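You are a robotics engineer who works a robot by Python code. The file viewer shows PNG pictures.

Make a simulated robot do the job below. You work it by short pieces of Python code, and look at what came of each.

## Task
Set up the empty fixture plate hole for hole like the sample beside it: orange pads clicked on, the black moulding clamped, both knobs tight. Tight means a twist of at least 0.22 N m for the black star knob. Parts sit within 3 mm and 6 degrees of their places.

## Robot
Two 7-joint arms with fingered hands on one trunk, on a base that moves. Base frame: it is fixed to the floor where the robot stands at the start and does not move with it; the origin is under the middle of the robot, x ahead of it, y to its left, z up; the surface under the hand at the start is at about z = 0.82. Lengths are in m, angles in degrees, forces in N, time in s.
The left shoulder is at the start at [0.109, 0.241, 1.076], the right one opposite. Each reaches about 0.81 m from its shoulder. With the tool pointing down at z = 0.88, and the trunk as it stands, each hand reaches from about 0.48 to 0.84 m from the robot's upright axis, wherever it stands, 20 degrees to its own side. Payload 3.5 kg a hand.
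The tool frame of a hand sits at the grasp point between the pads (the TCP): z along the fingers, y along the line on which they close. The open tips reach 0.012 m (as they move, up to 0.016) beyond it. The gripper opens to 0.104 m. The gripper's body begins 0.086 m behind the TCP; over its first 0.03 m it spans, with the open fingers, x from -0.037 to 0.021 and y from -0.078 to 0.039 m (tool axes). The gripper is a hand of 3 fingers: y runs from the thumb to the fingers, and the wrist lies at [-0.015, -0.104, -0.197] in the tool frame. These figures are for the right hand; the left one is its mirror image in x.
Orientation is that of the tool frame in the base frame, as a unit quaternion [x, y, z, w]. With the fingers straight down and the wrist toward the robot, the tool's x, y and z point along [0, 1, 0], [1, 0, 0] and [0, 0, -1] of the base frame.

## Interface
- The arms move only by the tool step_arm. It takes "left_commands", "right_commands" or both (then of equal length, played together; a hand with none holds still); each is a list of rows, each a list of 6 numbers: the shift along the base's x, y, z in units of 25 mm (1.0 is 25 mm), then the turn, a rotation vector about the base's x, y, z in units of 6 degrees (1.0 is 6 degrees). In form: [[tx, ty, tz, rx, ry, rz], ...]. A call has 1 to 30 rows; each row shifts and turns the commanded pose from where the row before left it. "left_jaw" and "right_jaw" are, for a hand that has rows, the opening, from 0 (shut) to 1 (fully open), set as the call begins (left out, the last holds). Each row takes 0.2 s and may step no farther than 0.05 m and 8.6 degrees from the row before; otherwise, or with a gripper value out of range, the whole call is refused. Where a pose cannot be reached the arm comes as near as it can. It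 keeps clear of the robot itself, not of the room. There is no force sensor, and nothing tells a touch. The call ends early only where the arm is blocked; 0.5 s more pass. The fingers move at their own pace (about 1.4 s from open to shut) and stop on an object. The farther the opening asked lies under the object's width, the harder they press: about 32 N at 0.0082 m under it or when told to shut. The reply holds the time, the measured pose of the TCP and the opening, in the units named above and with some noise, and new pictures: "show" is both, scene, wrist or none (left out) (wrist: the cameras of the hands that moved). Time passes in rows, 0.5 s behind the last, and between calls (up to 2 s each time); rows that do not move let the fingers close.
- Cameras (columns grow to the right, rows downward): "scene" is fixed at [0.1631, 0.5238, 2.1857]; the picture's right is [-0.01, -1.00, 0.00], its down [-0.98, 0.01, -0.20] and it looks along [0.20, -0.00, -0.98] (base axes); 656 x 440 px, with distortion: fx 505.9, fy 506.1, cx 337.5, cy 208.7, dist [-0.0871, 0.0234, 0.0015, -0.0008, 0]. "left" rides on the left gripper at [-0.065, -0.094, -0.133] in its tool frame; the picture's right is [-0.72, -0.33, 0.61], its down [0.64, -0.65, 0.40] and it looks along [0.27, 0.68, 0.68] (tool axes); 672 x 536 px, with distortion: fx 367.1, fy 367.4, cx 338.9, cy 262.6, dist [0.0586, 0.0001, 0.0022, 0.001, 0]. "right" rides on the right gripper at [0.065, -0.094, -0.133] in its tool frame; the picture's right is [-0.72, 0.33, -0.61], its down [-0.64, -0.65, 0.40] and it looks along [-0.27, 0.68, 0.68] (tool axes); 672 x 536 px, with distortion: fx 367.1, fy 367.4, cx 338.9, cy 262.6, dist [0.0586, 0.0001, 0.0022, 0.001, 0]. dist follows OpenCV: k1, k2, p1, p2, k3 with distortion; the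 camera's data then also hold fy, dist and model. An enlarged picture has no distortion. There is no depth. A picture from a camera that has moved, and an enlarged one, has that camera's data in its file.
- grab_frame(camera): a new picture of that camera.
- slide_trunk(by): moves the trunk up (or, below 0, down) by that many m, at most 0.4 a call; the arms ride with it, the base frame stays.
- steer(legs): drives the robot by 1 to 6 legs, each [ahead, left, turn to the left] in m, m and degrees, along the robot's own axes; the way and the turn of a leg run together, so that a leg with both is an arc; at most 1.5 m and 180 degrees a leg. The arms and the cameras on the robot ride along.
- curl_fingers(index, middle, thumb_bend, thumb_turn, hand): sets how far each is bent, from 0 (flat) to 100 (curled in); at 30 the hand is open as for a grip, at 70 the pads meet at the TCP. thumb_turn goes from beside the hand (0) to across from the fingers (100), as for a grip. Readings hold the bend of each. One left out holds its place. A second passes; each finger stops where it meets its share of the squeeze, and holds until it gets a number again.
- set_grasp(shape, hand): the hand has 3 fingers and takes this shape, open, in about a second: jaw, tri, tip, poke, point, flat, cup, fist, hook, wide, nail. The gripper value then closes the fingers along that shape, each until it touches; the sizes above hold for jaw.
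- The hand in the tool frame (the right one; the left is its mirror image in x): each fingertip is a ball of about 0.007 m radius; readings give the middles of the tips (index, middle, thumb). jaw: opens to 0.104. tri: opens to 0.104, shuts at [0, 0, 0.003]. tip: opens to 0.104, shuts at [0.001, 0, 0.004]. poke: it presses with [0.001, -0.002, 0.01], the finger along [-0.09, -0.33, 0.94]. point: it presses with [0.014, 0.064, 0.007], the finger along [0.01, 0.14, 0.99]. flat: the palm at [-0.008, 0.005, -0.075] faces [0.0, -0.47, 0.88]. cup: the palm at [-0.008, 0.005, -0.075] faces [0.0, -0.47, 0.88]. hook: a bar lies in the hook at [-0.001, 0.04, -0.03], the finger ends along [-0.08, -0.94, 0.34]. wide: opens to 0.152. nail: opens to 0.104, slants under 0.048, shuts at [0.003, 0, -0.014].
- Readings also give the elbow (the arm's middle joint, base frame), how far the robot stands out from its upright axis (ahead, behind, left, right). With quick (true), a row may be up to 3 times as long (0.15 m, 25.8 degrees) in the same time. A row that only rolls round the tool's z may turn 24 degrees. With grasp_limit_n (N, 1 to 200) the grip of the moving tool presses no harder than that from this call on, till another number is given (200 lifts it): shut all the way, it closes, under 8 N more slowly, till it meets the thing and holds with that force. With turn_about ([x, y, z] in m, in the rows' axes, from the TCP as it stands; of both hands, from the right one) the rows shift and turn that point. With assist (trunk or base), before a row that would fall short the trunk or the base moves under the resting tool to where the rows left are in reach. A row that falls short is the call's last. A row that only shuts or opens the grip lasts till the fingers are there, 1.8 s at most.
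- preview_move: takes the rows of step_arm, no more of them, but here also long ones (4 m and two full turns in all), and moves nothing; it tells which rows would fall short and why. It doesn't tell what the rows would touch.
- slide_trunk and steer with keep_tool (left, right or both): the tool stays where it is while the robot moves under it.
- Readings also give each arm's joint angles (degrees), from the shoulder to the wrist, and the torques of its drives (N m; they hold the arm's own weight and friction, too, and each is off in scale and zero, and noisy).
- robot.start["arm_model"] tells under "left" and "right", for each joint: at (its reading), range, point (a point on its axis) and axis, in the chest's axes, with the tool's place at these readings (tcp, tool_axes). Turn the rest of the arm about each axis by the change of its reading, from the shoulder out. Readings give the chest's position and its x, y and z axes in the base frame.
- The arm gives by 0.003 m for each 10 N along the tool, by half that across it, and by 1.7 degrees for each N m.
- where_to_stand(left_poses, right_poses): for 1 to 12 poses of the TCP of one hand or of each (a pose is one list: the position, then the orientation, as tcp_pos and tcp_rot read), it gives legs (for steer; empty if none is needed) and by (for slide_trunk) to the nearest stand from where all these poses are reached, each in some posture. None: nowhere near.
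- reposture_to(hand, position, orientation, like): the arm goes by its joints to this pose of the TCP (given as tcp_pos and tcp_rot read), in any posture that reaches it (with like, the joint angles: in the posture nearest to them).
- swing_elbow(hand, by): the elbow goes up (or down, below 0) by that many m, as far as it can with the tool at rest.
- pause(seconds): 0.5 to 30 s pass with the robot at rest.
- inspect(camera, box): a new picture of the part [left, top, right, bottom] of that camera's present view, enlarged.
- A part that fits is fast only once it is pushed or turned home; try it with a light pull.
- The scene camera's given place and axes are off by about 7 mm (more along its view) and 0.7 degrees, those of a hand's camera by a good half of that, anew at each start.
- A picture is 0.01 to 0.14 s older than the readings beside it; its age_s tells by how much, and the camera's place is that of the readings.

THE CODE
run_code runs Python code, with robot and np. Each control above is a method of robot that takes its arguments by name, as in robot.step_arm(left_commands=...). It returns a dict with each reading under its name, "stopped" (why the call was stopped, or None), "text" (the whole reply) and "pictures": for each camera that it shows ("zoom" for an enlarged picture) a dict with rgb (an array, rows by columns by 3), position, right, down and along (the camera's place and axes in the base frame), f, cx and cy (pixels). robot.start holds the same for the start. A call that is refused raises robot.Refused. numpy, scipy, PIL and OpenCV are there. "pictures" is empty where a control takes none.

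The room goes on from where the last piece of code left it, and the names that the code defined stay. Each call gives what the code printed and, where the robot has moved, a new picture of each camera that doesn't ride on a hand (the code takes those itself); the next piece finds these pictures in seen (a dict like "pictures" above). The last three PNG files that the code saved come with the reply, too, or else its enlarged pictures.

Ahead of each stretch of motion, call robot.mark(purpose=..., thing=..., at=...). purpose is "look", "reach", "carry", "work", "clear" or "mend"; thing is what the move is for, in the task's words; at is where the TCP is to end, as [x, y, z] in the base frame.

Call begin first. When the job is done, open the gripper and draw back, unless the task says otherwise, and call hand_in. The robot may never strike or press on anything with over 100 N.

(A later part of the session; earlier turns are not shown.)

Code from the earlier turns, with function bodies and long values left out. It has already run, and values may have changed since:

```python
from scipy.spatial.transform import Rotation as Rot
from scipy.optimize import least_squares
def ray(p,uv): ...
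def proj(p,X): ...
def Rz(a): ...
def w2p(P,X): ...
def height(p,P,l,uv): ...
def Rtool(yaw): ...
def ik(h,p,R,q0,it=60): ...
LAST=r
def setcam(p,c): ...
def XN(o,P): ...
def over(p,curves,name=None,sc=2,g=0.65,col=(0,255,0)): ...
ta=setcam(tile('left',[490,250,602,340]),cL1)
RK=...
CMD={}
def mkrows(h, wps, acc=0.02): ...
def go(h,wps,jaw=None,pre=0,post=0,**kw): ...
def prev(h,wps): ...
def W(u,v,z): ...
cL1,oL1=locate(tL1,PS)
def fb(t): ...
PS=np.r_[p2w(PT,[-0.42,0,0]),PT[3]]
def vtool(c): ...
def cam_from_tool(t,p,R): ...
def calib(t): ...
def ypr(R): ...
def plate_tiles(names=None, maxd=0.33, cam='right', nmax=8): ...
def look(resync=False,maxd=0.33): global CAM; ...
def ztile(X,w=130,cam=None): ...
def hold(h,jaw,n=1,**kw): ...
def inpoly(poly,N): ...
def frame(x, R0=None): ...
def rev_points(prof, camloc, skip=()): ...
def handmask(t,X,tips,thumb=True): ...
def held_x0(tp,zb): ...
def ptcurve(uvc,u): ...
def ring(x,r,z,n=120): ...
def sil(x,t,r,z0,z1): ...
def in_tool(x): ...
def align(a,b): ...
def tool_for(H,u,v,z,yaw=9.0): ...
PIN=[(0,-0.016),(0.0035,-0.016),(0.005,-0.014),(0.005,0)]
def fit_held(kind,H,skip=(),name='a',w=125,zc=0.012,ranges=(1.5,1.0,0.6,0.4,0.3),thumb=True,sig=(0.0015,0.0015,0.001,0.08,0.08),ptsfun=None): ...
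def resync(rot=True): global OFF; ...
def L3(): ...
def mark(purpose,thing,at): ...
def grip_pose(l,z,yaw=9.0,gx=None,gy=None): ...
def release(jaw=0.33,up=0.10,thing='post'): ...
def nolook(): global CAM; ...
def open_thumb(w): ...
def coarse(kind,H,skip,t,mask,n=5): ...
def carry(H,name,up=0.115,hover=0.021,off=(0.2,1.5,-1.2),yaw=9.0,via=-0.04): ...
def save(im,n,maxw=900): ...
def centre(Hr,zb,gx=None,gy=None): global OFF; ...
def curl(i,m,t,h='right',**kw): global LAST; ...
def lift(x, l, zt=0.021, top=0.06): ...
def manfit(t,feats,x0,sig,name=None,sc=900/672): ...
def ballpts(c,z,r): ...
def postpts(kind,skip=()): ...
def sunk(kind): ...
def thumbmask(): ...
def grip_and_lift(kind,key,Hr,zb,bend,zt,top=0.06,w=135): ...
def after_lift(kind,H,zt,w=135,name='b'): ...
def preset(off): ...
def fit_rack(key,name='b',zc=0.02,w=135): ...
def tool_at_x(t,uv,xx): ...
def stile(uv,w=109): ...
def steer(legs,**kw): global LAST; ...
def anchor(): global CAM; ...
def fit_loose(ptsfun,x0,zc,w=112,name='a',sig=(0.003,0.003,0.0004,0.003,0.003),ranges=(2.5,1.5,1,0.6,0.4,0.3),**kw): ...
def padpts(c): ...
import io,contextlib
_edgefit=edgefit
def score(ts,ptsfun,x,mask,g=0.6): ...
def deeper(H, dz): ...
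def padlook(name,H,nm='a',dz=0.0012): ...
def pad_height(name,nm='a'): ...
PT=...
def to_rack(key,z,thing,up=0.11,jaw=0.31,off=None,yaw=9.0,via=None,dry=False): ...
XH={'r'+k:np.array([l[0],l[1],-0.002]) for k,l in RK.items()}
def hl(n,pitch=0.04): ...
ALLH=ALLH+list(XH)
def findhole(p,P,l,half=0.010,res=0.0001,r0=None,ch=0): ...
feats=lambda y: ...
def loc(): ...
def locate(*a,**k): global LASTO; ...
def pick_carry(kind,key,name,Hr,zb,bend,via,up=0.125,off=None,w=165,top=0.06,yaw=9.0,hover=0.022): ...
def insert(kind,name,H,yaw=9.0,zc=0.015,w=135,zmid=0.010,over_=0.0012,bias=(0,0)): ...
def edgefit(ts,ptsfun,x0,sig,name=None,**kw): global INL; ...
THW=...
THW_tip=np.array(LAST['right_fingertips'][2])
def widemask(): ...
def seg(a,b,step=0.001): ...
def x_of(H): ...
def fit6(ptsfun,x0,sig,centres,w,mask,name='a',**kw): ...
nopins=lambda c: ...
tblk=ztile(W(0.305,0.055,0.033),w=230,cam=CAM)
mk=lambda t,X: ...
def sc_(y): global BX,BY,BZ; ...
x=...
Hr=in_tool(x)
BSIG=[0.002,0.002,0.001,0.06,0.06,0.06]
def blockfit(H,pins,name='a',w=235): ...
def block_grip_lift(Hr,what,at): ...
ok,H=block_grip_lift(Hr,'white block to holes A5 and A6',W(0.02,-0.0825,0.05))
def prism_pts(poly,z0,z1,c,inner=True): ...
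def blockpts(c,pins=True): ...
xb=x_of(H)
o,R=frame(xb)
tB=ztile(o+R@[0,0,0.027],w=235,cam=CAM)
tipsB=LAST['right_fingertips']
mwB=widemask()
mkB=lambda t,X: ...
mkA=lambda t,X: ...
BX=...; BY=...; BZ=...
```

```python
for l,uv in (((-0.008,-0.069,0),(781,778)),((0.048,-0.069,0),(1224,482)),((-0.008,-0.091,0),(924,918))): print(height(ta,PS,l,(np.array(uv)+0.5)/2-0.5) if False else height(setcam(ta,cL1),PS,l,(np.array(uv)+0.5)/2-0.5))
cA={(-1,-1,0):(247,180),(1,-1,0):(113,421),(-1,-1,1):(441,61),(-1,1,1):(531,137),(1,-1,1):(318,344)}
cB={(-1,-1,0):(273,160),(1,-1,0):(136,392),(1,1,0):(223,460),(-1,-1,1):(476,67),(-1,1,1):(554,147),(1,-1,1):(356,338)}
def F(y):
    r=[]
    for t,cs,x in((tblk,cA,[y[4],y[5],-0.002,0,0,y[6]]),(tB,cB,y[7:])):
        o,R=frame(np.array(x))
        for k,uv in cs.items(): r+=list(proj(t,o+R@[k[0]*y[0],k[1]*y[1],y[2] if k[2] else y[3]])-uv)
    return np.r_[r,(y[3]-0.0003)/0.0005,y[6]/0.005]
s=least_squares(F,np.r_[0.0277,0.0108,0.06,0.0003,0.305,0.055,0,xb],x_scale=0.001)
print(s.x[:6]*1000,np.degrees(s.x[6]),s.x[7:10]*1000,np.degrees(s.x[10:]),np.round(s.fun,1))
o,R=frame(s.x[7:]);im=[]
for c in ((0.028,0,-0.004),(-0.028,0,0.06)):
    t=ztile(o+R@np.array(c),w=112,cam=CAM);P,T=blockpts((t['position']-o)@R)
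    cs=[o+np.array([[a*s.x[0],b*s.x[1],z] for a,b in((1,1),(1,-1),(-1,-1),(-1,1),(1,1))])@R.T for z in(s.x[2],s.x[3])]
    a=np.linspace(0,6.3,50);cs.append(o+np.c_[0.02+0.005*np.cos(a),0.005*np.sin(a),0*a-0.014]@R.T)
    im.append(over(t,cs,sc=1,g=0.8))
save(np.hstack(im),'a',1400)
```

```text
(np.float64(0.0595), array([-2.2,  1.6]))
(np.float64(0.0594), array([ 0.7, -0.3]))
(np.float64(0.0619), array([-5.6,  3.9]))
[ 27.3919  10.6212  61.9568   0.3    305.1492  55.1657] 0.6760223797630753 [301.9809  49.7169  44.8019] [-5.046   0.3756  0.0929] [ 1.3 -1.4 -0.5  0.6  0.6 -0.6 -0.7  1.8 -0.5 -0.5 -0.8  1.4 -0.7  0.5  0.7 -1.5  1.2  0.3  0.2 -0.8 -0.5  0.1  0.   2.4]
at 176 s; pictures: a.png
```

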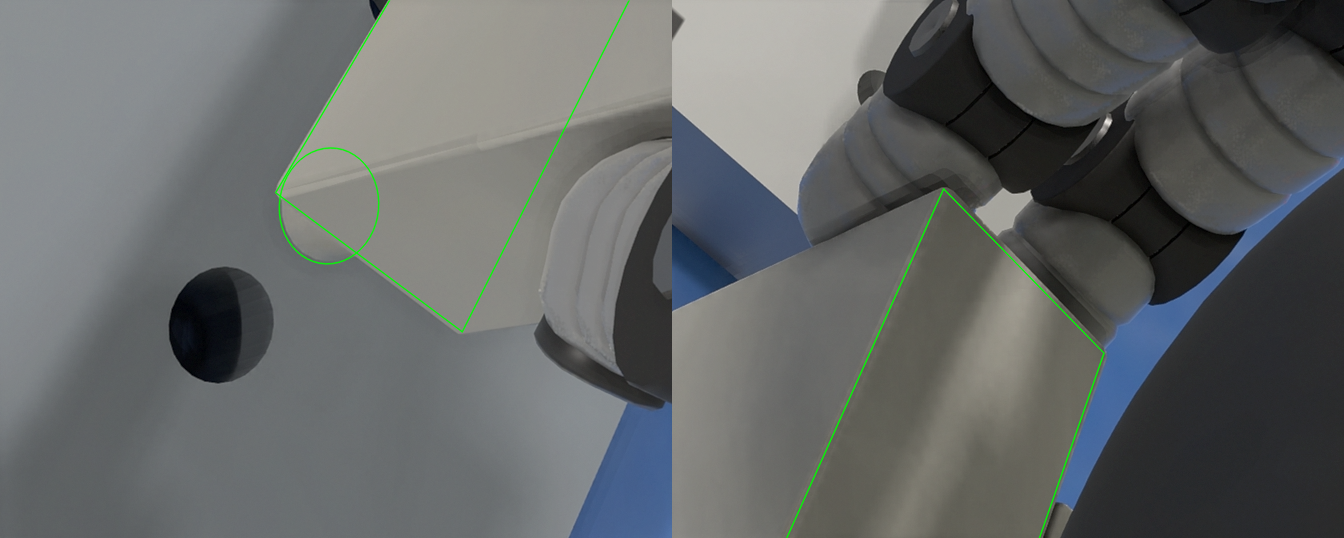

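```python
BX,BY,BZ=0.02775,0.0108,0.0618
H=in_tool(s.x[7:]);x,H=blockfit(H,True,None)
def tool6(H,u,v,z,pyaw=0.0):
    R=Rz(PT[3]+np.radians(pyaw))@H[1].T;return W(u,v,z)-R@H[0],R
resync();pe,Re=tool6(H,0.02,-0.08,0.023);g=w2p(PT,pe);l=L3()
wps=[(W(l[0],l[1],0.135),None,0.025),(W(l[0]-0.03,l[1]-0.015,0.155),None,0.035),(W(g[0]+0.03,g[1]+0.01,0.155),Re,0.04),(W(g[0],g[1],0.125),Re,0.025),(pe,Re,0.018)]
prev('right',wps)
go('right',wps)
look();x,H=blockfit(H,True,'a');print(LAST['right_bend'])
```

```text
in tool mm [ 1.25  1.81 54.38] axis [-0.0912 -0.0019 -0.9958]
fit mm [301.81  49.73  45.05] tilt deg [-4.96  0.63 -0.24] inl 0.9 191 sd [0.09 0.04 0.15] [0.1  0.19 0.07]
in tool mm [ 1.24  1.98 54.13] axis [-0.0898 -0.0063 -0.9959]
OFF [7.07 1.06 2.58]
14 rows every row is in reach
right fingertips at the last pose, as now bent (base frame): [[0.199, 0.528, 0.911], [0.217, 0.531, 0.912], [0.215, 0.462, 0.912]]
t 178.8 tcp(plate) mm [ 20.1 -81.7  77.9] read-cmd mm [1.6 1.9 0.9] deg [-0.28 -0.02 -0.14] w 0.0535
   tips [[0.0065, 0.0351, 0.0033], [-0.0126, 0.0352, 0.005], [0.0, -0.0329, 0.0043]] q [93.2, 46.5, -111.5, 127.1, 72.2, -36.0, -6.5] tq [9.96, 1.11, 5.76, 0.84, 0.02, 0.71, -0.06] chestz 1.2309
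5 holes d [ 1.66  0.48 -0.16] [0.02  0.075 0.067] e mm 0.011 r 5.232
visual tcp(plate) mm [ 22.07 -82.59  75.78] ypr [99.11  0.66 -5.06] vis-cmd(plate) mm [ 0.42  1.03 -1.26]
fit mm [ 20.56 -80.09  21.32] tilt deg [-1.73 -0.46 -0.56] inl 0.9 191 sd [0.07 0.04 0.12] [0.1  0.2  0.08]
in tool mm [ 2.31  2.13 54.45] axis [-0.1182 -0.0034 -0.993 ]
[48.0, 48.0, 56.0, 100.0]
at 179 s; pictures: scene, a.png
```

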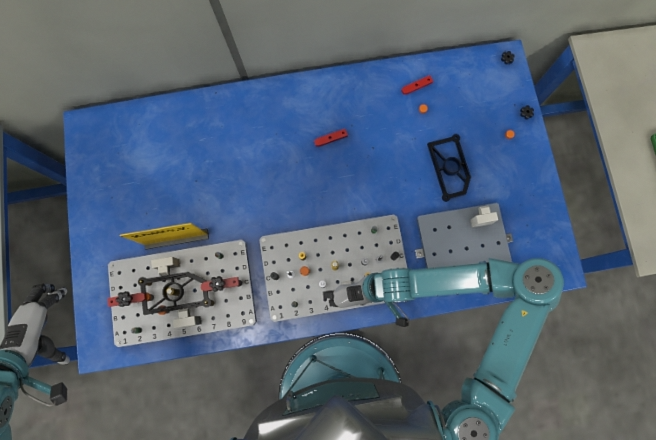

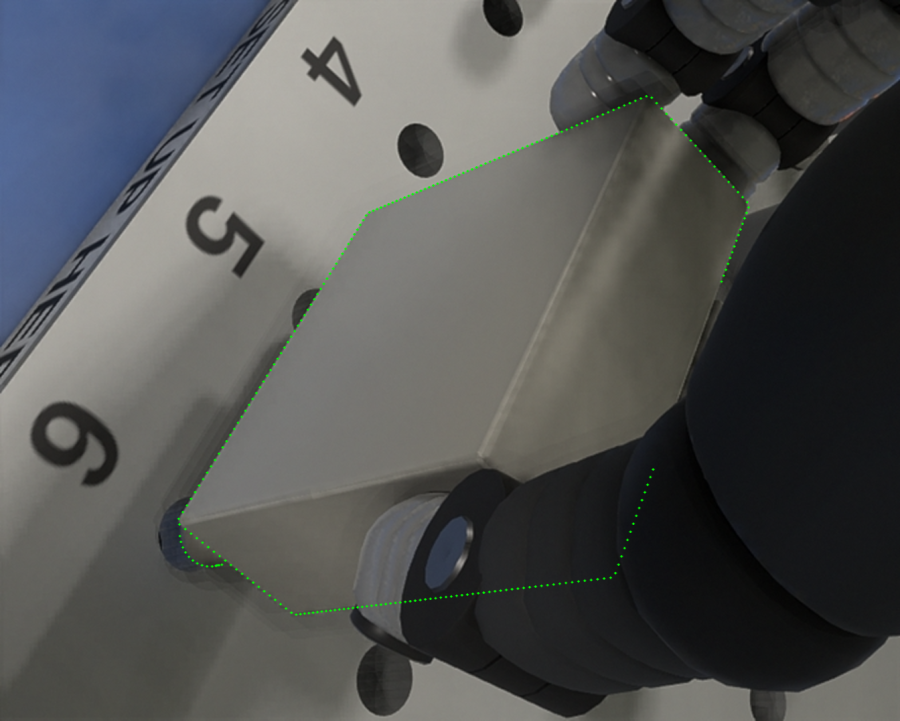

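```python
def insert_block(H,c,pyaw,label):
    for k in range(2):
        resync();z0=w2p(PT,CMD['right'][0]+CMD['right'][1]@H[0])[2]
        p1,R1_=tool6(H,c[0],c[1],min(z0-0.0003,0.0188),pyaw)
        go('right',[(p1,R1_,0.0025)],quiet=True)
        look();x,H=blockfit(H,True,None);o,Rp=frame(x)
        es=[w2p(PT,o+Rp@[s,0,-0.016])-[c[0]+s*np.cos(np.radians(pyaw)),c[1],0] for s in(-0.02,0.02)];print('TIP ERR',np.round(np.array(es)*1000,2));e=np.mean(es,0)
        if max(np.linalg.norm(a[:2]) for a in es)<0.0012: break
    p0=CMD['right'][0]-Rz(PT[3])@[e[0]*0.5,e[1]*0.5,0.0004]
    go('right',[(p0,None,0.001),(p0-[0,0,x[2]-0.011],None,0.003)],quiet=True)
    look();x,H=blockfit(H,False,'a');e=x[:2]-c
    if x[2]>0.013 or np.linalg.norm(e)>0.002 or np.abs(x[3:5]).max()>np.radians(4): print('NOT IN AS EXPECTED');return False,H,x
    mark('work','press the white block home in '+label,CMD['right'][0]-[0,0,x[2]+0.0012])
    go('right',[(CMD['right'][0]+Rz(PT[3])@np.r_[-0.5*e,-x[2]-0.0012],None,0.004)],quiet=True)
    look();x,H=blockfit(H,False,'b');return abs(x[2])<0.0013,H,x
ok,H,x=insert_block(H,np.array([0.02,-0.08]),0,'A5 and A6');print(ok)
```

```text
OFF [7.49 2.09 1.33]
7 holes d [-0.25 -0.54 -0.97] [-0.101  0.094 -0.071] e mm 0.019 r 5.224
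visual tcp(plate) mm [ 21.83 -83.64  73.41] ypr [99.57  0.13 -6.52] vis-cmd(plate) mm [-0.16  0.48  0.27]
fit mm [ 19.74 -79.8   18.97] tilt deg [-0.33  0.05 -0.11] inl 0.92 192 sd [0.07 0.05 0.12] [0.1  0.19 0.08]
in tool mm [ 2.34  2.17 54.52] axis [-0.1192 -0.0032 -0.9929]
TIP ERR [[-0.28  0.15  2.99]
 [-0.28  0.07  2.95]]
8 holes d [-0.14 -0.1  -0.04] [-0.079  0.029 -0.041] e mm 0.018 r 5.223
visual tcp(plate) mm [ 21.39 -83.96  65.43] ypr [99.58  0.1  -6.49] vis-cmd(plate) mm [-0.74  0.22  0.65]
fit mm [ 19.42 -79.93  10.97] tilt deg [-0.17 -0.21 -0.11] inl 0.92 178 sd [0.07 0.05 0.13] [0.11 0.22 0.08]
in tool mm [ 2.13  2.03 54.57] axis [-0.1159  0.0018 -0.9933]
7 holes d [0.64 0.41 0.15] [-0.069  0.038  0.063] e mm 0.011 r 5.235
visual tcp(plate) mm [ 21.66 -82.94  53.57] ypr [99.61  0.08 -6.5 ] vis-cmd(plate) mm [-0.76  1.28  0.97]
fit mm [ 19.63 -79.16  -0.5 ] tilt deg [-0.25  0.02 -0.1 ] inl 0.91 180 sd [0.06 0.04 0.12] [0.1  0.21 0.08]
in tool mm [ 2.35  2.06 54.15] axis [-0.1176 -0.0018 -0.9931]
True
at 182 s; pictures: scene, a.png, b.png
```

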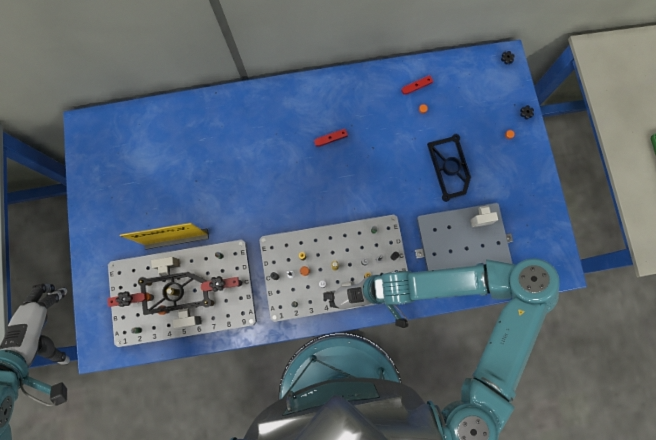

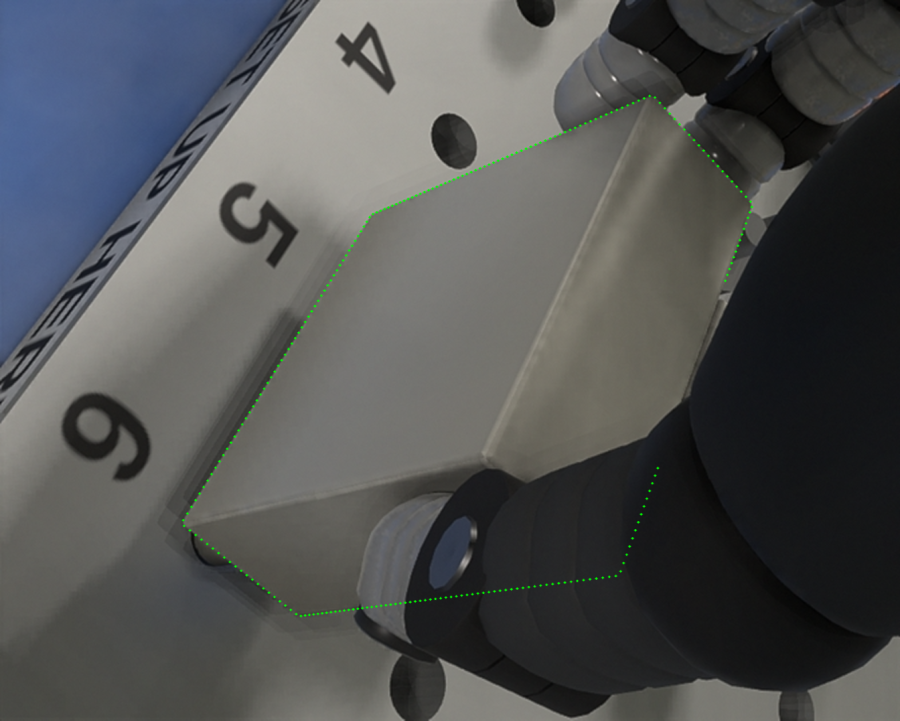

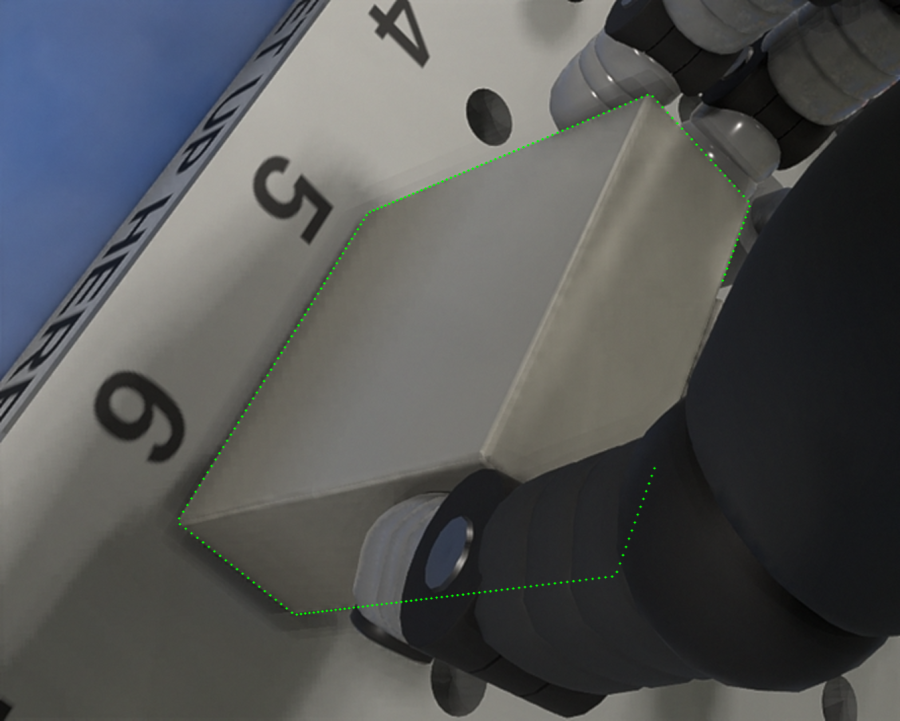

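```python
l=L3();pg,Rg=grip_pose(RK['blk2'],0.0485,-81);g=w2p(PT,pg)
wps=[(W(l[0],l[1],0.095),None,0.03),(W(l[0]+0.02,l[1]+0.005,0.125),92,0.04),(W(0.23,-0.01,0.13),9,0.04),(W(g[0]-0.02,g[1]-0.005,0.115),-76,0.04),(W(g[0],g[1],0.088),Rg,0.03),(pg,Rg,0.02)]
prev('right',wps)
rows,poses=mkrows('right',wps);print(len(rows))
def prevlong(h,wps):
    p,R=CMD[h];rows=[]
    for w in wps:
        p2=np.array(w[0]);R2=R if w[1] is None else (Rtool(w[1]) if np.isscalar(w[1]) else w[1])
        rows.append([float(v) for v in np.r_[(p2-p)/0.025,np.degrees(Rot.from_matrix(R2@R.T).as_rotvec())/6]]);p,R=p2,R2
    print(robot.preview_move(**{h+'_commands':rows})['text'])
w2=wps+[(pg+[0,0,0.11],None),(W(0.2,0.07,0.16),9),(W(-0.02,0.08,0.15),99),(W(-0.02,0.08,0.05),99)]
prevlong('right',w2)
```

```text
27 rows every row is in reach
right fingertips at the last pose, as now bent (base frame): [[0.42, 0.095, 0.886], [0.402, 0.092, 0.885], [0.404, 0.161, 0.885]]
27
every row is in reach
right fingertips at the last pose, as now bent (base frame): [[0.353, 0.595, 0.887], [0.371, 0.598, 0.886], [0.369, 0.529, 0.886]]
at 182 s; pictures: scene
```

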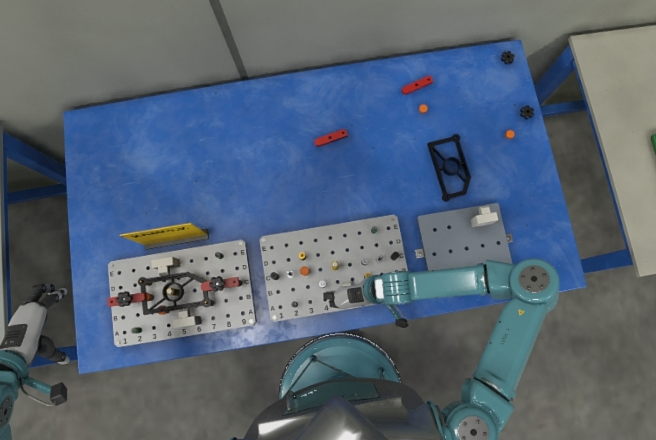

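```python
release(0.70,thing='white block');mark('reach','second white block in the rack',pg)
go('right',wps)
XH.update(rb1=np.array([0.285,0.055,-0.002]),rb2=np.array([0.325,0.055,-0.002]),rb3=np.array([0.395,0.055,-0.002]),rb4=np.array([0.435,0.055,-0.002]));ALLH+=['rb1','rb2','rb3','rb4']
loc()
def blockpts(c,pins=True):
    P,T=prism_pts([(-BX,-BY),(BX,-BY),(BX,BY),(-BX,BY)],0.0002,BZ,c,inner=False)
    k=~((P[:,1]>BY-1e-5)&(np.abs(P[:,0])<0.014)&(P[:,2]>0.03));P,T=P[k],T[k]
    if pins:
        for s in(-0.02,0.02):
            o=np.array([s,0,0]);p_,t_=rev_points(PIN+[(0,0)],c-o,(1,3));p_=p_+o
            d=c-p_;q=p_+d*(-p_[:,2]/d[:,2])[:,None];k=(np.abs(q[:,0])>0.0283)|(np.abs(q[:,1])>0.0113)
            P=np.vstack([P,p_[k]]);T=np.vstack([T,t_[k]])
    if c[1]>0:   # the nose hides some edges
        d=c-P;d/=np.linalg.norm(d,axis=1,keepdims=True);S=P[:,None]+d[:,None]*np.arange(0.001,0.09,0.0007)[None,:,None]
        k=~((np.abs(S[...,0])<0.0135)&(S[...,1]>0.01)&(S[...,1]<0.036)&(S[...,2]>0.036)&(S[...,2]<0.0635)).any(1);P,T=P[k],T[k]
    return P,T
nopins=lambda c:blockpts(c,False)
x=fit6(nopins,[0.415,0.0553,-0.002,0,0,0],[0.003,0.003,0.002,0.005,0.005,0.01],[(0,0,0.035)],250,widemask(),g=1.0,name='a',ranges=(3,2,1.2,0.6,0.4,0.3));Hr=in_tool(x)
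```

```text
t 188.3 tcp(plate) mm [411.8  59.3  51.2] read-cmd mm [1.3 3.4 2.7] deg [-0.23 -0.02 -0.05] w 0.0728
   tips [[0.0058, 0.0436, 0.0037], [-0.0104, 0.0443, 0.0044], [0.0003, -0.0442, 0.0033]] q [86.3, 59.0, -102.7, 90.5, 54.2, -91.7, 129.5] tq [10.31, 2.27, 4.97, 0.0, -0.48, -0.19, -0.12] chestz 1.2295
1 holes d [-1.    0.22  0.82] [-0.007  0.042 -0.02 ] e mm 0.0 r 5.434
visual tcp(plate) mm [411.98  57.64  50.8 ] ypr [-81.11  -0.39   0.06] vis-cmd(plate) mm [-3.02  0.14  2.3 ]
( few holes )
read tcp(plate) mm [412.12  59.01  50.57] ypr [-81.04  -0.16   0.02] read-cmd(plate) [-2.88  1.51  2.07]
fit mm [415.07  56.44  -2.38] tilt deg [-0.24  0.07  0.06] inl 0.95 129 sd [0.07 0.06 0.14] [0.07 0.22 0.13]
in tool mm [-2.6   2.81 52.95] axis [ 0.0045  0.004  -1.    ]
at 188 s; pictures: scene, a.png
```

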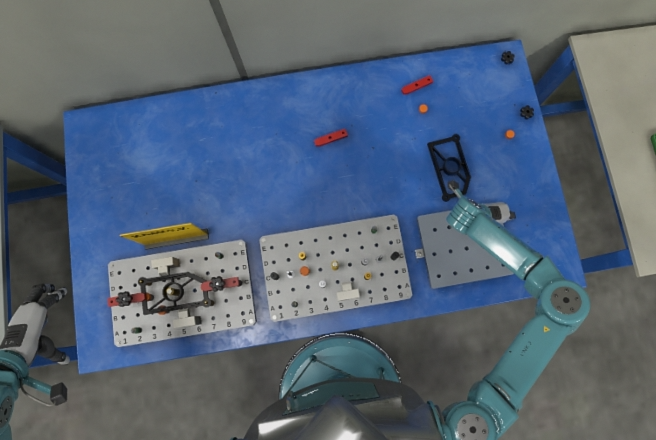

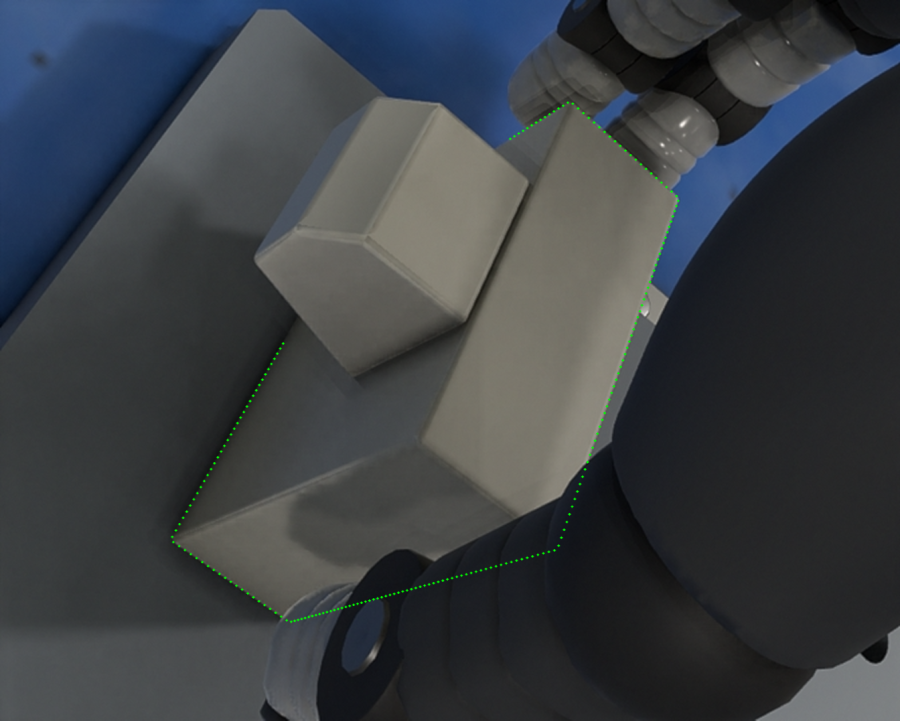

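```python
o,R=frame(x);t=ztile(W(0.415,0.0553,0.033),w=250,cam=CAM)
def onplane(uv,xx):
    d=R.T@ray(t,(np.array(uv)+0.5)/(900/672)-0.5)[0];c=(t['position']-o)@R;return c+d*(xx-c[0])/d[0]
for xx in(0.0118,):
    print(np.round(np.array([onplane(u,-xx) for u in[(463,320),(367,237),(298,226),(256,259),(355,376)]])*1000,1))
    print(np.round(np.array([onplane(u,xx) for u in[(528,183),(438,103),(377,97)]])*1000,1))
```

```text
[[-11.8  11.7  62.2]
 [-11.8  27.1  63.1]
 [-11.8  32.9  56.3]
 [-11.8  32.4  45.3]
 [-11.8  11.4  37.7]]
[[11.8 11.1 61.3]
 [11.8 27.1 61.7]
 [11.8 32.5 55. ]]
at 188 s; pictures: 879_zoom.png
```

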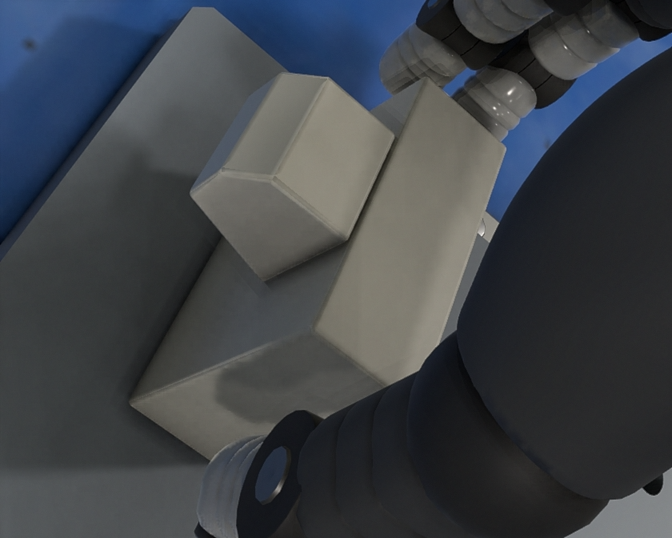

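```python
_bp=blockpts
def blockpts(c,pins=True):
    P,T=_bp(c,pins)
    if c[1]>0.03:
        n=0.0115*np.sign(c[0]);E=[((-n,0.0326,0.0452),(n,0.0326,0.0452)),((n,0.0326,0.0452),(n,0.02,0.0406)),((-n,0.0326,0.0452),(-n,0.0326,0.0555)),((-n,0.0326,0.0558),(-n,0.027,0.0618)),((-n,0.027,0.0618),(-n,0.016,0.0618))]
        for e in E: p_,t_=seg(*e);P=np.vstack([P,p_]);T=np.vstack([T,t_])
    return P,T
nopins=lambda c:blockpts(c,False)
x=fit6(nopins,x,[0.003,0.003,0.002,0.01,0.01,0.02],[(0,0,0.035)],250,widemask(),g=1.0,name='c');Hr=in_tool(x)
Hr=centre(Hr,0.0505)
def blockfit(H,pins,name='a',w=250):
    x=fit6(blockpts if pins else nopins,x_of(H),BSIG,[(0,0.003,0.031)],w,widemask(),g=1.0,name=name,ranges=(2.5,1.5,1,0.6,0.4,0.3));return x,in_tool(x)
def block_grip_lift(Hr,what,at,b=(50.3,50.3,50.0)):
    curl(*b);loc();x,H=blockfit(Hr,False,'a')
    if np.abs(x[3:5]).max()>np.radians(4) or np.linalg.norm((H[0]+H[1][:,2]*0.047)[:2]-[-0.0025,0])>0.003: print('ODD');return False,H
    mark('carry',what,at)
    lean=Rz(PT[3]).T@frame(x)[1][:,2]*0.053;p0=CMD['right'][0]+Rz(PT[3])@[-lean[0],-lean[1],0]
    go('right',[(p0+[0,0,0.0005],None,0.004),(p0+[0,0,0.02],None,0.008),(p0+[0,0,0.05],None,0.025)])
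    loc();x,H=blockfit(H,True,'b');print(LAST['right_bend']);return True,H
ok,H=block_grip_lift(Hr,'second white block to holes E4 and E5',W(-0.02,0.0775,0.05))
```

```text
fit mm [414.96  56.63  -1.77] tilt deg [-0.46 -0.7   0.35] inl 0.86 192 sd [0.07 0.05 0.09] [0.06 0.09 0.1 ]
in tool mm [-2.4   2.7  52.34] axis [ 0.0084 -0.0096 -0.9999]
centre by [ 2.7   0.1  -1.84]
t 190.2 tcp(plate) mm [413.6  57.4  49.8] read-cmd mm [-0.8  4.1  3.1] deg [-0.23 -0.02 -0.05] w 0.0524
   tips [[0.0061, 0.0332, 0.0043], [-0.0107, 0.0334, 0.0044], [0.0015, -0.0341, 0.0028]] q [86.0, 59.4, -102.7, 90.2, 54.0, -91.1, 129.1] tq [10.63, 2.04, 5.72, -0.19, -0.51, -0.3, -0.06] chestz 1.2295
   bend [50.0, 50.0, 50.0, 99.0] None
1 holes d [ 0.09 -0.46  0.2 ] [-0.014  0.002  0.012] e mm 0.0 r 5.465
visual tcp(plate) mm [415.71  57.89  49.88] ypr [-81.08  -0.31   0.02] vis-cmd(plate) mm [-2.    0.29  3.23]
( few holes )
read tcp(plate) mm [414.38  57.64  49.73] ypr [-81.04  -0.13   0.  ] read-cmd(plate) [-3.32  0.04  3.08]
fit mm [413.78  56.21  -0.42] tilt deg [-0.52  0.08 -0.49] inl 0.83 186 sd [0.06 0.05 0.09] [0.06 0.1  0.11]
in tool mm [-1.43 -0.71 50.15] axis [ 0.0091  0.0037 -1.    ]
t 191.6 tcp(plate) mm [415.7  57.6  98.5] read-cmd mm [0.2 1.9 1.8] deg [-0.22 -0.13 -0.05] w 0.0522
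   tips [[0.0059, 0.0315, 0.0045], [-0.0105, 0.0336, 0.0028], [0.0012, -0.0351, 0.0024]] q [92.1, 62.0, -101.9, 94.3, 56.4, -96.6, 126.3] tq [10.68, 1.08, 5.81, -0.18, -0.53, -0.37, -0.14] chestz 1.2298
4 holes d [-1.14 -0.61  0.61] [0.019 0.021 0.082] e mm 0.011 r 5.424
visual tcp(plate) mm [417.06  55.98  98.09] ypr [-81.02  -0.29   0.09] vis-cmd(plate) mm [-0.57 -1.14  1.44]
fit mm [416.35  54.59  48.22] tilt deg [-0.56 -0.71 -0.42] inl 0.83 194 sd [0.05 0.06 0.09] [0.07 0.08 0.12]
in tool mm [-1.46 -0.96 49.87] axis [ 0.0113 -0.0073 -0.9999]
[51.0, 51.0, 50.0, 99.0]
at 192 s; pictures: scene, c.png, a.png, b.png
```

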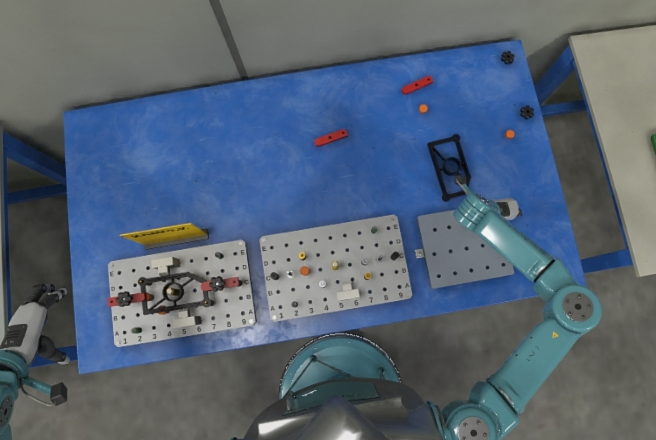

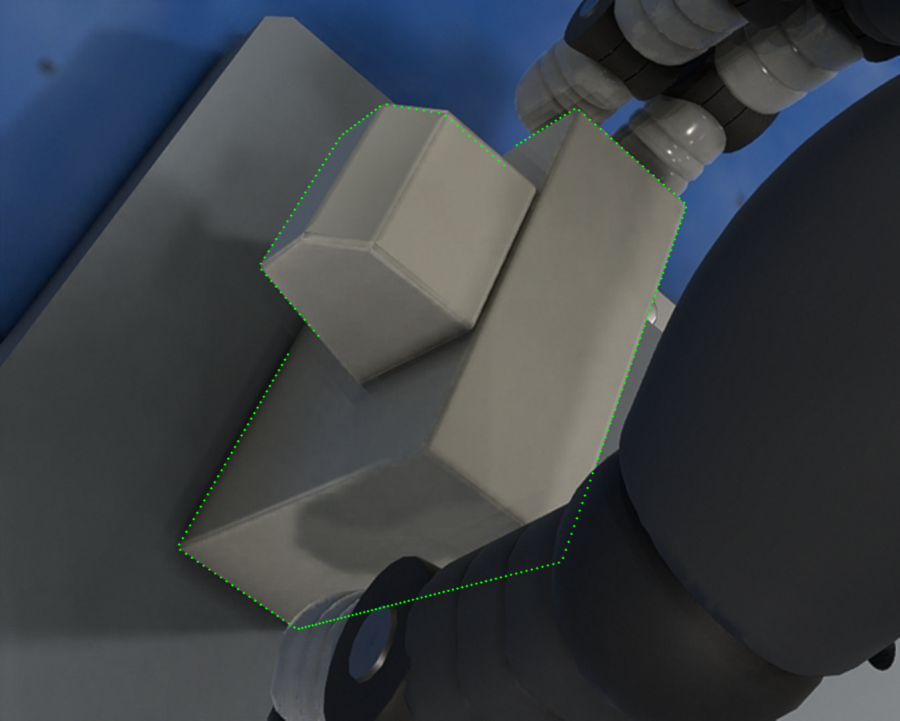

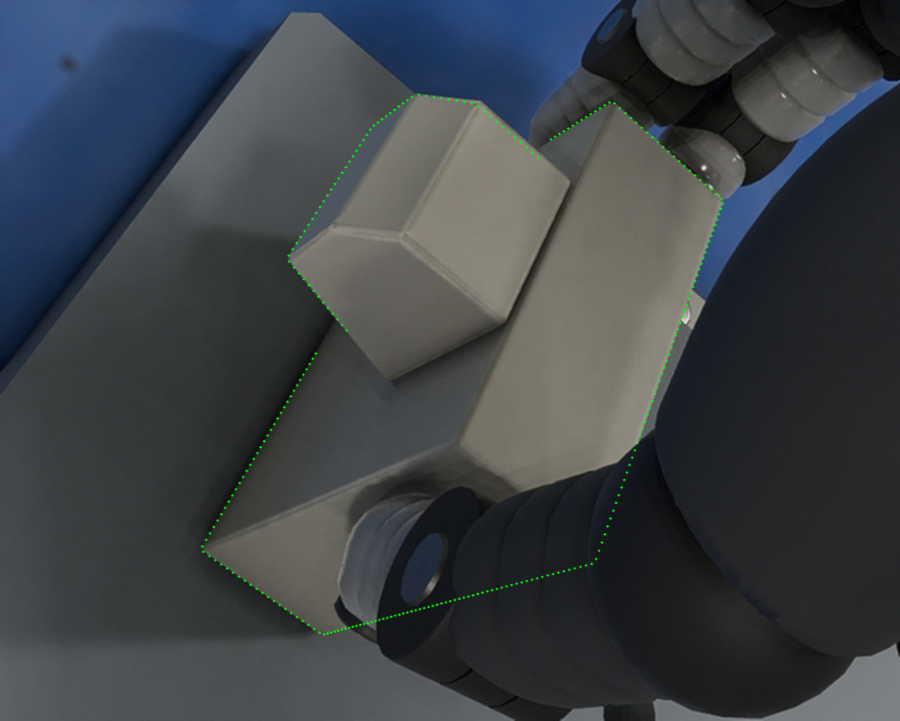

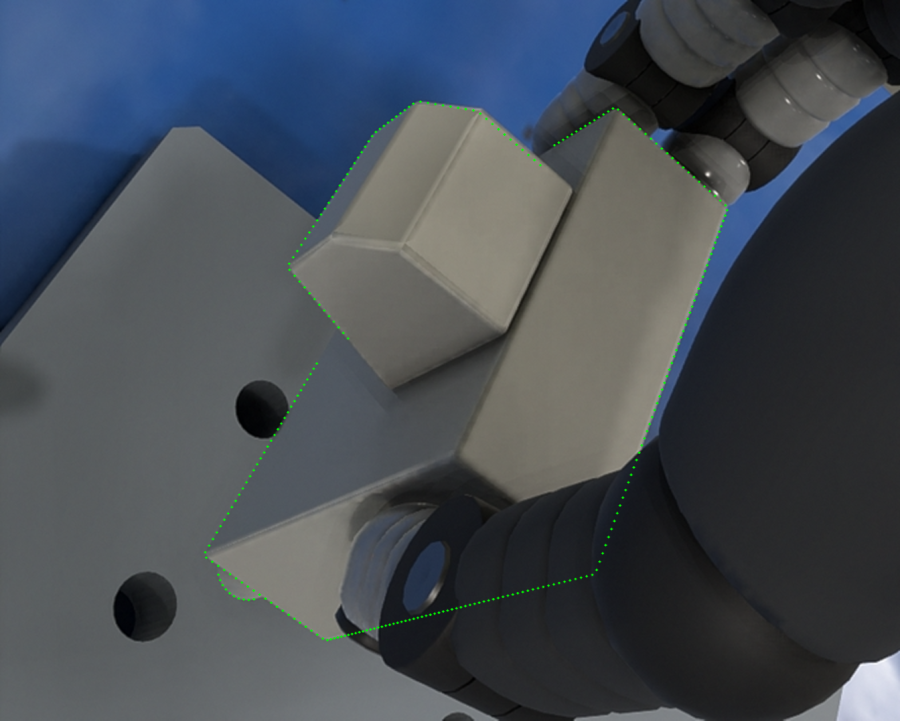

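```python
resync();pe,Re=tool6(H,-0.02,0.08,0.023,180);g=w2p(PT,pe);l=L3()
wps=[(W(l[0]-0.015,l[1]+0.003,0.125),-77,0.03),(W(0.21,0.085,0.14),9,0.04),(W(g[0]+0.02,g[1]+0.002,0.125),94,0.04),(W(g[0],g[1],0.10),Re,0.025),(pe,Re,0.015)]
prev('right',wps)
go('right',wps)
look();x,H=blockfit(H,True,'a');print(LAST['right_bend'])
```

```text
OFF [6.92 0.95 2.76]
26 rows every row is in reach
right fingertips at the last pose, as now bent (base frame): [[0.352, 0.592, 0.908], [0.369, 0.596, 0.909], [0.368, 0.527, 0.91]]
t 197.3 tcp(plate) mm [-20.   79.3  72.1] read-cmd mm [ 0.4 -1.2 -0.8] deg [ 0.14 -0.14  0.  ] w 0.0522
   tips [[0.0059, 0.0315, 0.0045], [-0.0105, 0.0336, 0.0028], [0.0012, -0.0351, 0.0024]] q [84.7, 25.4, -95.1, 76.8, 109.7, -50.7, -49.1] tq [14.83, 0.56, 5.83, 0.96, 0.46, 0.45, 0.06] chestz 1.2315
15 holes d [ 0.91 -0.58  0.16] [-0.068 -0.022 -0.037] e mm 0.015 r 5.213
visual tcp(plate) mm [-18.89  79.35  72.04] ypr [99.39  0.29  0.39] vis-cmd(plate) mm [ 2.44  0.25 -0.83]
fit mm [-17.64  80.74  21.64] tilt deg [  0.46  -0.05 179.97] inl 0.83 186 sd [0.07 0.05 0.09] [0.06 0.09 0.11]
in tool mm [-1.72 -1.   50.4 ] axis [ 0.0148 -0.0042 -0.9999]
[51.0, 51.0, 50.0, 99.0]
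at 197 s; pictures: scene, a.png
```

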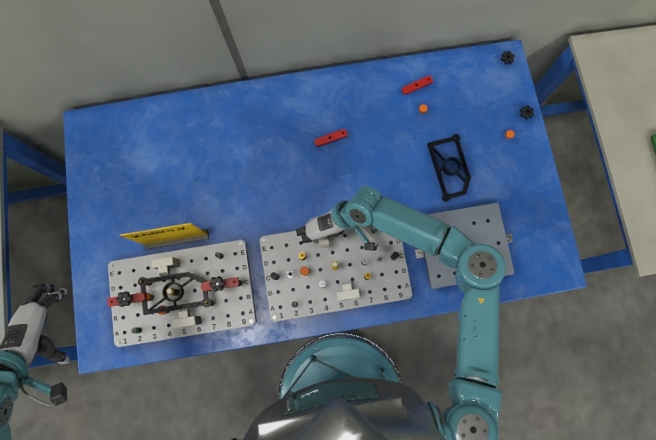

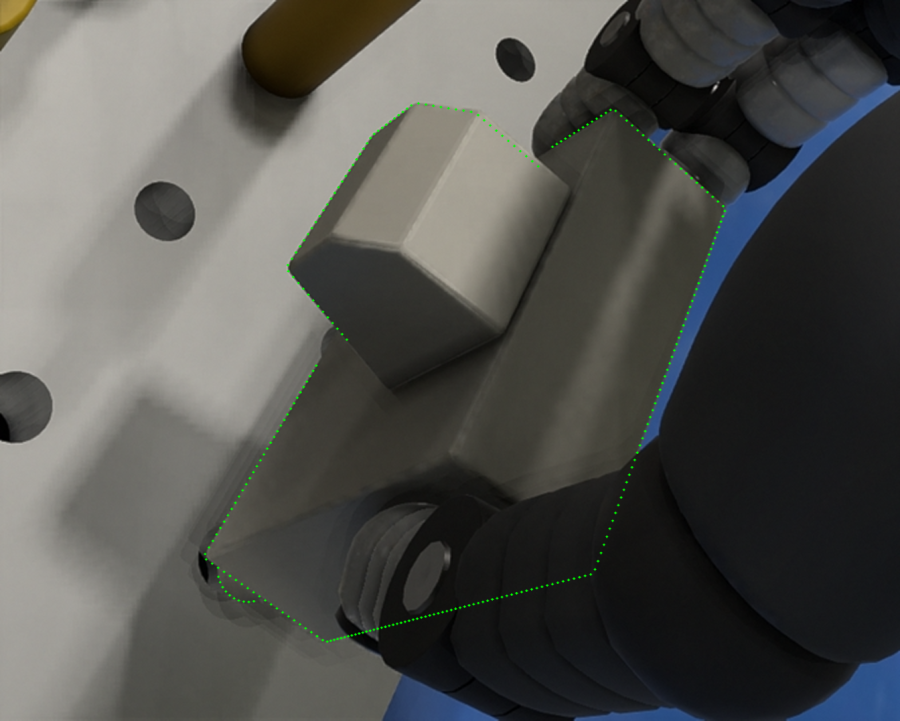

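```python
ok,H,x=insert_block(H,np.array([-0.02,0.08]),180,'E4 and E5');print(ok)
```

```text
OFF [9.36 1.2  1.93]
14 holes d [ 1.41 -1.17  1.32] [-0.01  -0.027  0.062] e mm 0.016 r 5.217
visual tcp(plate) mm [-22.28  80.02  69.36] ypr [99.37  0.72  0.98] vis-cmd(plate) mm [-1.07  1.    0.15]
fit mm [-20.67  80.93  18.95] tilt deg [ -0.1   -0.46 179.93] inl 0.84 194 sd [0.06 0.05 0.1 ] [0.06 0.08 0.11]
in tool mm [-1.77 -0.97 50.4 ] axis [ 0.0154 -0.0046 -0.9999]
TIP ERR [[-0.54  0.88  3.11]
 [-0.54  0.93  2.79]]
15 holes d [0.83 0.28 1.07] [ 0.026  0.054 -0.009] e mm 0.016 r 5.219
visual tcp(plate) mm [-21.7   79.98  61.33] ypr [99.33  0.72  0.96] vis-cmd(plate) mm [-0.77  1.41  0.46]
fit mm [-20.1   80.42  10.92] tilt deg [ -0.65  -0.48 179.96] inl 0.84 185 sd [0.07 0.05 0.1 ] [0.06 0.09 0.11]
in tool mm [-1.28 -0.97 50.41] axis [ 0.0054 -0.0044 -1.    ]
13 holes d [1.53 0.24 1.68] [-0.031  0.024 -0.021] e mm 0.011 r 5.222
visual tcp(plate) mm [-22.04  79.22  50.19] ypr [99.33  0.67  0.91] vis-cmd(plate) mm [-1.16  0.87  1.45]
fit mm [-20.65  79.55   0.14] tilt deg [ -0.65   0.29 179.98] inl 0.8 181 sd [0.06 0.07 0.11] [0.07 0.09 0.11]
in tool mm [-1.11 -0.81 50.05] axis [ 0.0045 -0.0168 -0.9998]
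True
at 201 s; pictures: scene, a.png, b.png
```

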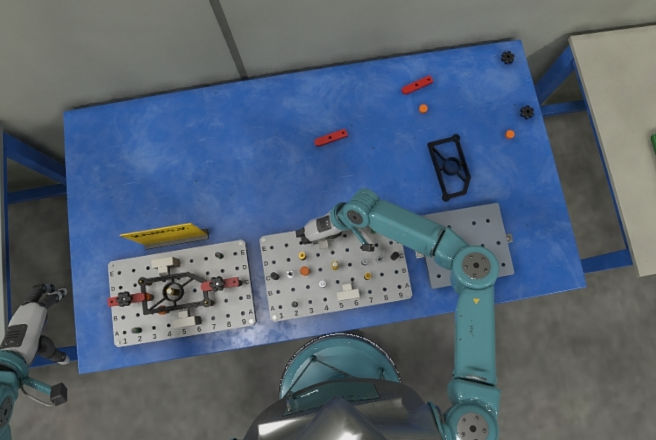

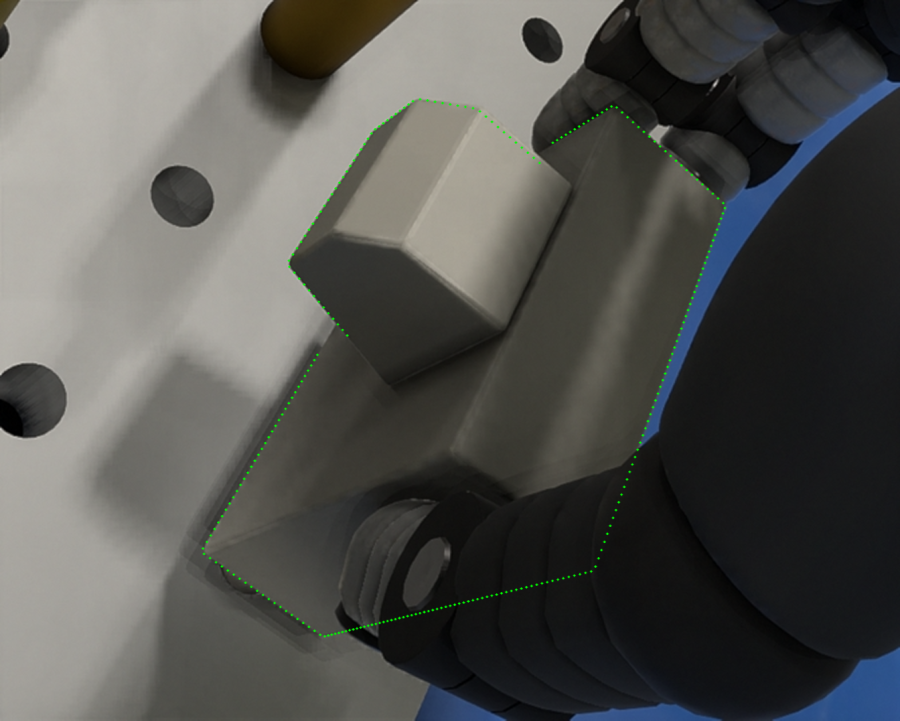

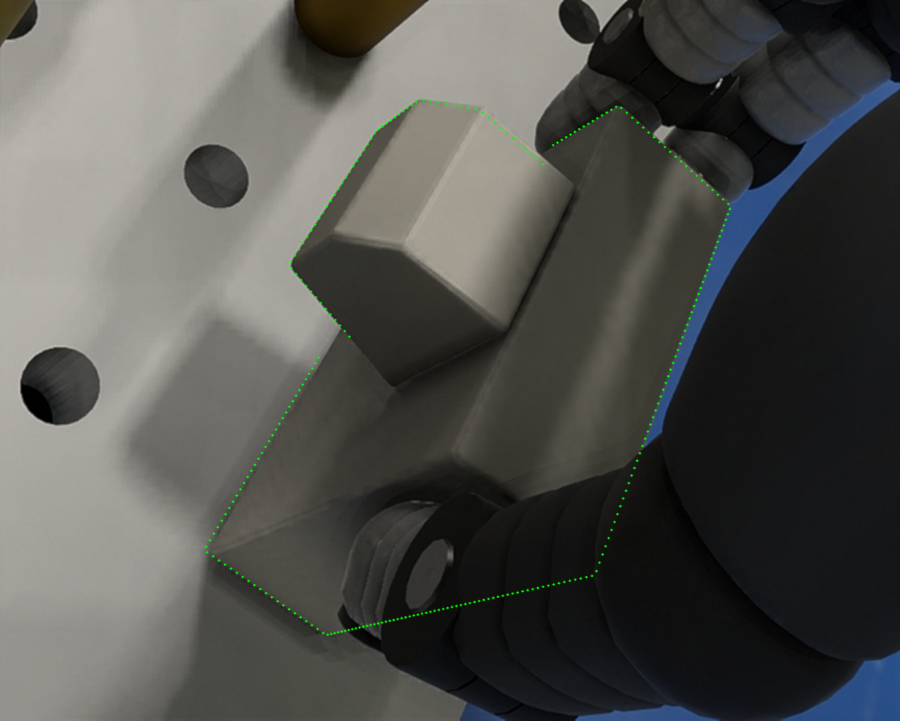

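```python
def chest_for(u,v,hd,dz):
    # hd: heading in base degrees; dz: trunk height over the start
    f=dz/0.15;fx=0.089+(0.04-0.089)*f;pitch=np.radians(14.4+(6.2-14.4)*f);Rb=Rz(np.radians(hd))
    c=W(u,v,0);c[2]=1.08+dz*1.007
    return c+Rb@[fx,0,0],Rb@Rot.from_euler('y',pitch).as_matrix()
SEEDS=[[80,50,-95,90,60,-50,30],[80,70,-100,70,120,-60,-80],[80,40,-100,90,40,-85,110],[30,50,-20,80,55,-55,0],[90,30,-110,110,130,-60,-120]]
def feas(ch,l,yaw,h='right'):
    cp,cR=ch;p=W(*l);R=Rtool(yaw);wr=p+R@[-0.015 if h=='right' else 0.015,-0.104,-0.197];sh=cp+cR@[0.02,-0.2405 if h=='right' else 0.2405,0];d=np.linalg.norm(wr-sh)
    if d>0.575 or d<0.22: return -1,d
    best=-1
    for s in SEEDS:
        q,e,mg=ik(h,cR.T@(p-cp),cR.T@R,s,it=35)
        if e<0.002: best=max(best,mg)
        if best>15: break
    return best,d
req=dict(pad2=((0.328,0.412,-0.007),None),pad3=((0.56,0.297,-0.007),None),B4=((-0.04,-0.04,0.044),(9,54,189)),C7=((0.08,0,0.044),(134,-36)),mould=((0.365,0.224,0.0),(14,-20,40)),C5=((0,0,0.07),(99,65,125)),strap2=((0.324,0.484,-0.007),(24,)),C8=((0.12,0,0.07),(9,)),strap1=((0.049,0.366,-0.007),(20,)),knob2=((0.625,0.35,0),None),knob1=((0.609,0.528,0),None),C2=((-0.12,0,0.07),(189,)))
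def evalstand(u,v,hd,dz):
    ch=chest_for(u,v,hd,dz);sh=w2p(PT,ch[0]+ch[1]@[0.02,-0.2405,0]);s=''
    for k,(l,ys) in req.items():
        if ys is None: ys=(round(np.degrees(np.arctan2(l[1]-sh[1],l[0]-sh[0]))-81),)
        s+=' '+k+':'+','.join('%d/%d'%(m,d*100) if m>=0 else 'x/%d'%(d*100) for m,d in[feas(ch,l,y) for y in ys])
    print((u,v,hd,dz),'sh',np.round(sh[:2],2),s)
for st in [(0.25,-0.37,54,0.10),(0.20,-0.37,54,0.08),(0.25,-0.37,69,0.10),(0.20,-0.37,69,0.10),(0.15,-0.37,54,0.08),(0.15,-0.37,39,0.05),(0.25,-0.37,69,0.15),(0.3,-0.37,79,0.15)]: evalstand(*st)
```

```text
(0.25, -0.37, 54, 0.1) sh [ 0.37 -0.15]  pad2:63/47 pad3:36/40 B4:11/40,19/33,34/48 C7:18/31,x/36 mould:15/30,16/30,20/32 C5:18/31,13/29,27/35 strap2:45/55 C8:2/24 strap1:53/52 knob2:41/47 knob1:x/62 C2:22/56
(0.2, -0.37, 54, 0.08) sh [ 0.31 -0.14]  pad2:59/46 pad3:31/42 B4:12/34,10/28,36/42 C7:8/27,6/30 mould:14/29,12/29,21/33 C5:6/26,1/24,15/30 strap2:50/54 C8:x/18 strap1:50/48 knob2:38/49 knob1:x/64 C2:26/51
(0.25, -0.37, 69, 0.1) sh [ 0.3  -0.12]  pad2:46/45 pad3:21/41 B4:8/34,9/27,41/41 C7:6/26,11/30 mould:13/29,11/28,18/32 C5:4/25,0/23,12/29 strap2:55/53 C8:x/18 strap1:54/47 knob2:30/48 knob1:x/63 C2:30/49
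(0.2, -0.37, 69, 0.1) sh [ 0.25 -0.12]  pad2:42/46 pad3:22/44 B4:4/29,x/23,32/37 C7:1/23,5/25 mould:16/31,13/29,23/34 C5:x/21,x/19,5/25 strap2:40/54 C8:x/14 strap1:53/45 knob2:33/51 knob1:x/65 C2:34/45
(0.15, -0.37, 54, 0.08) sh [ 0.26 -0.14]  pad2:56/47 pad3:31/44 B4:8/29,x/23,35/38 C7:3/25,6/26 mould:18/31,14/30,25/35 C5:x/22,x/19,7/27 strap2:45/55 C8:x/14 strap1:53/46 knob2:40/52 knob1:x/66 C2:29/46
(0.15, -0.37, 39, 0.05) sh [ 0.31 -0.17]  pad2:61/48 pad3:44/43 B4:15/34,9/28,31/43 C7:12/29,x/31 mould:17/31,16/30,25/34 C5:9/27,3/25,19/32 strap2:35/56 C8:x/19 strap1:49/50 knob2:52/51 knob1:x/66 C2:21/52
(0.25, -0.37, 69, 0.15) sh [ 0.32 -0.13]  pad2:54/48 pad3:21/43 B4:5/37,17/31,43/44 C7:14/29,8/33 mould:20/32,19/32,24/35 C5:11/28,7/26,20/32 strap2:42/55 C8:x/22 strap1:60/50 knob2:18/50 knob1:x/64 C2:31/52
(0.3, -0.37, 79, 0.15) sh [ 0.33 -0.12]  pad2:47/47 pad3:29/42 B4:5/38,18/31,45/44 C7:14/29,8/34 mould:18/31,17/31,17/34 C5:11/28,8/27,20/32 strap2:36/55 C8:x/22 strap1:61/50 knob2:27/49 knob1:x/63 C2:32/52
at 201 s; pictures: none, as the robot has not moved
```

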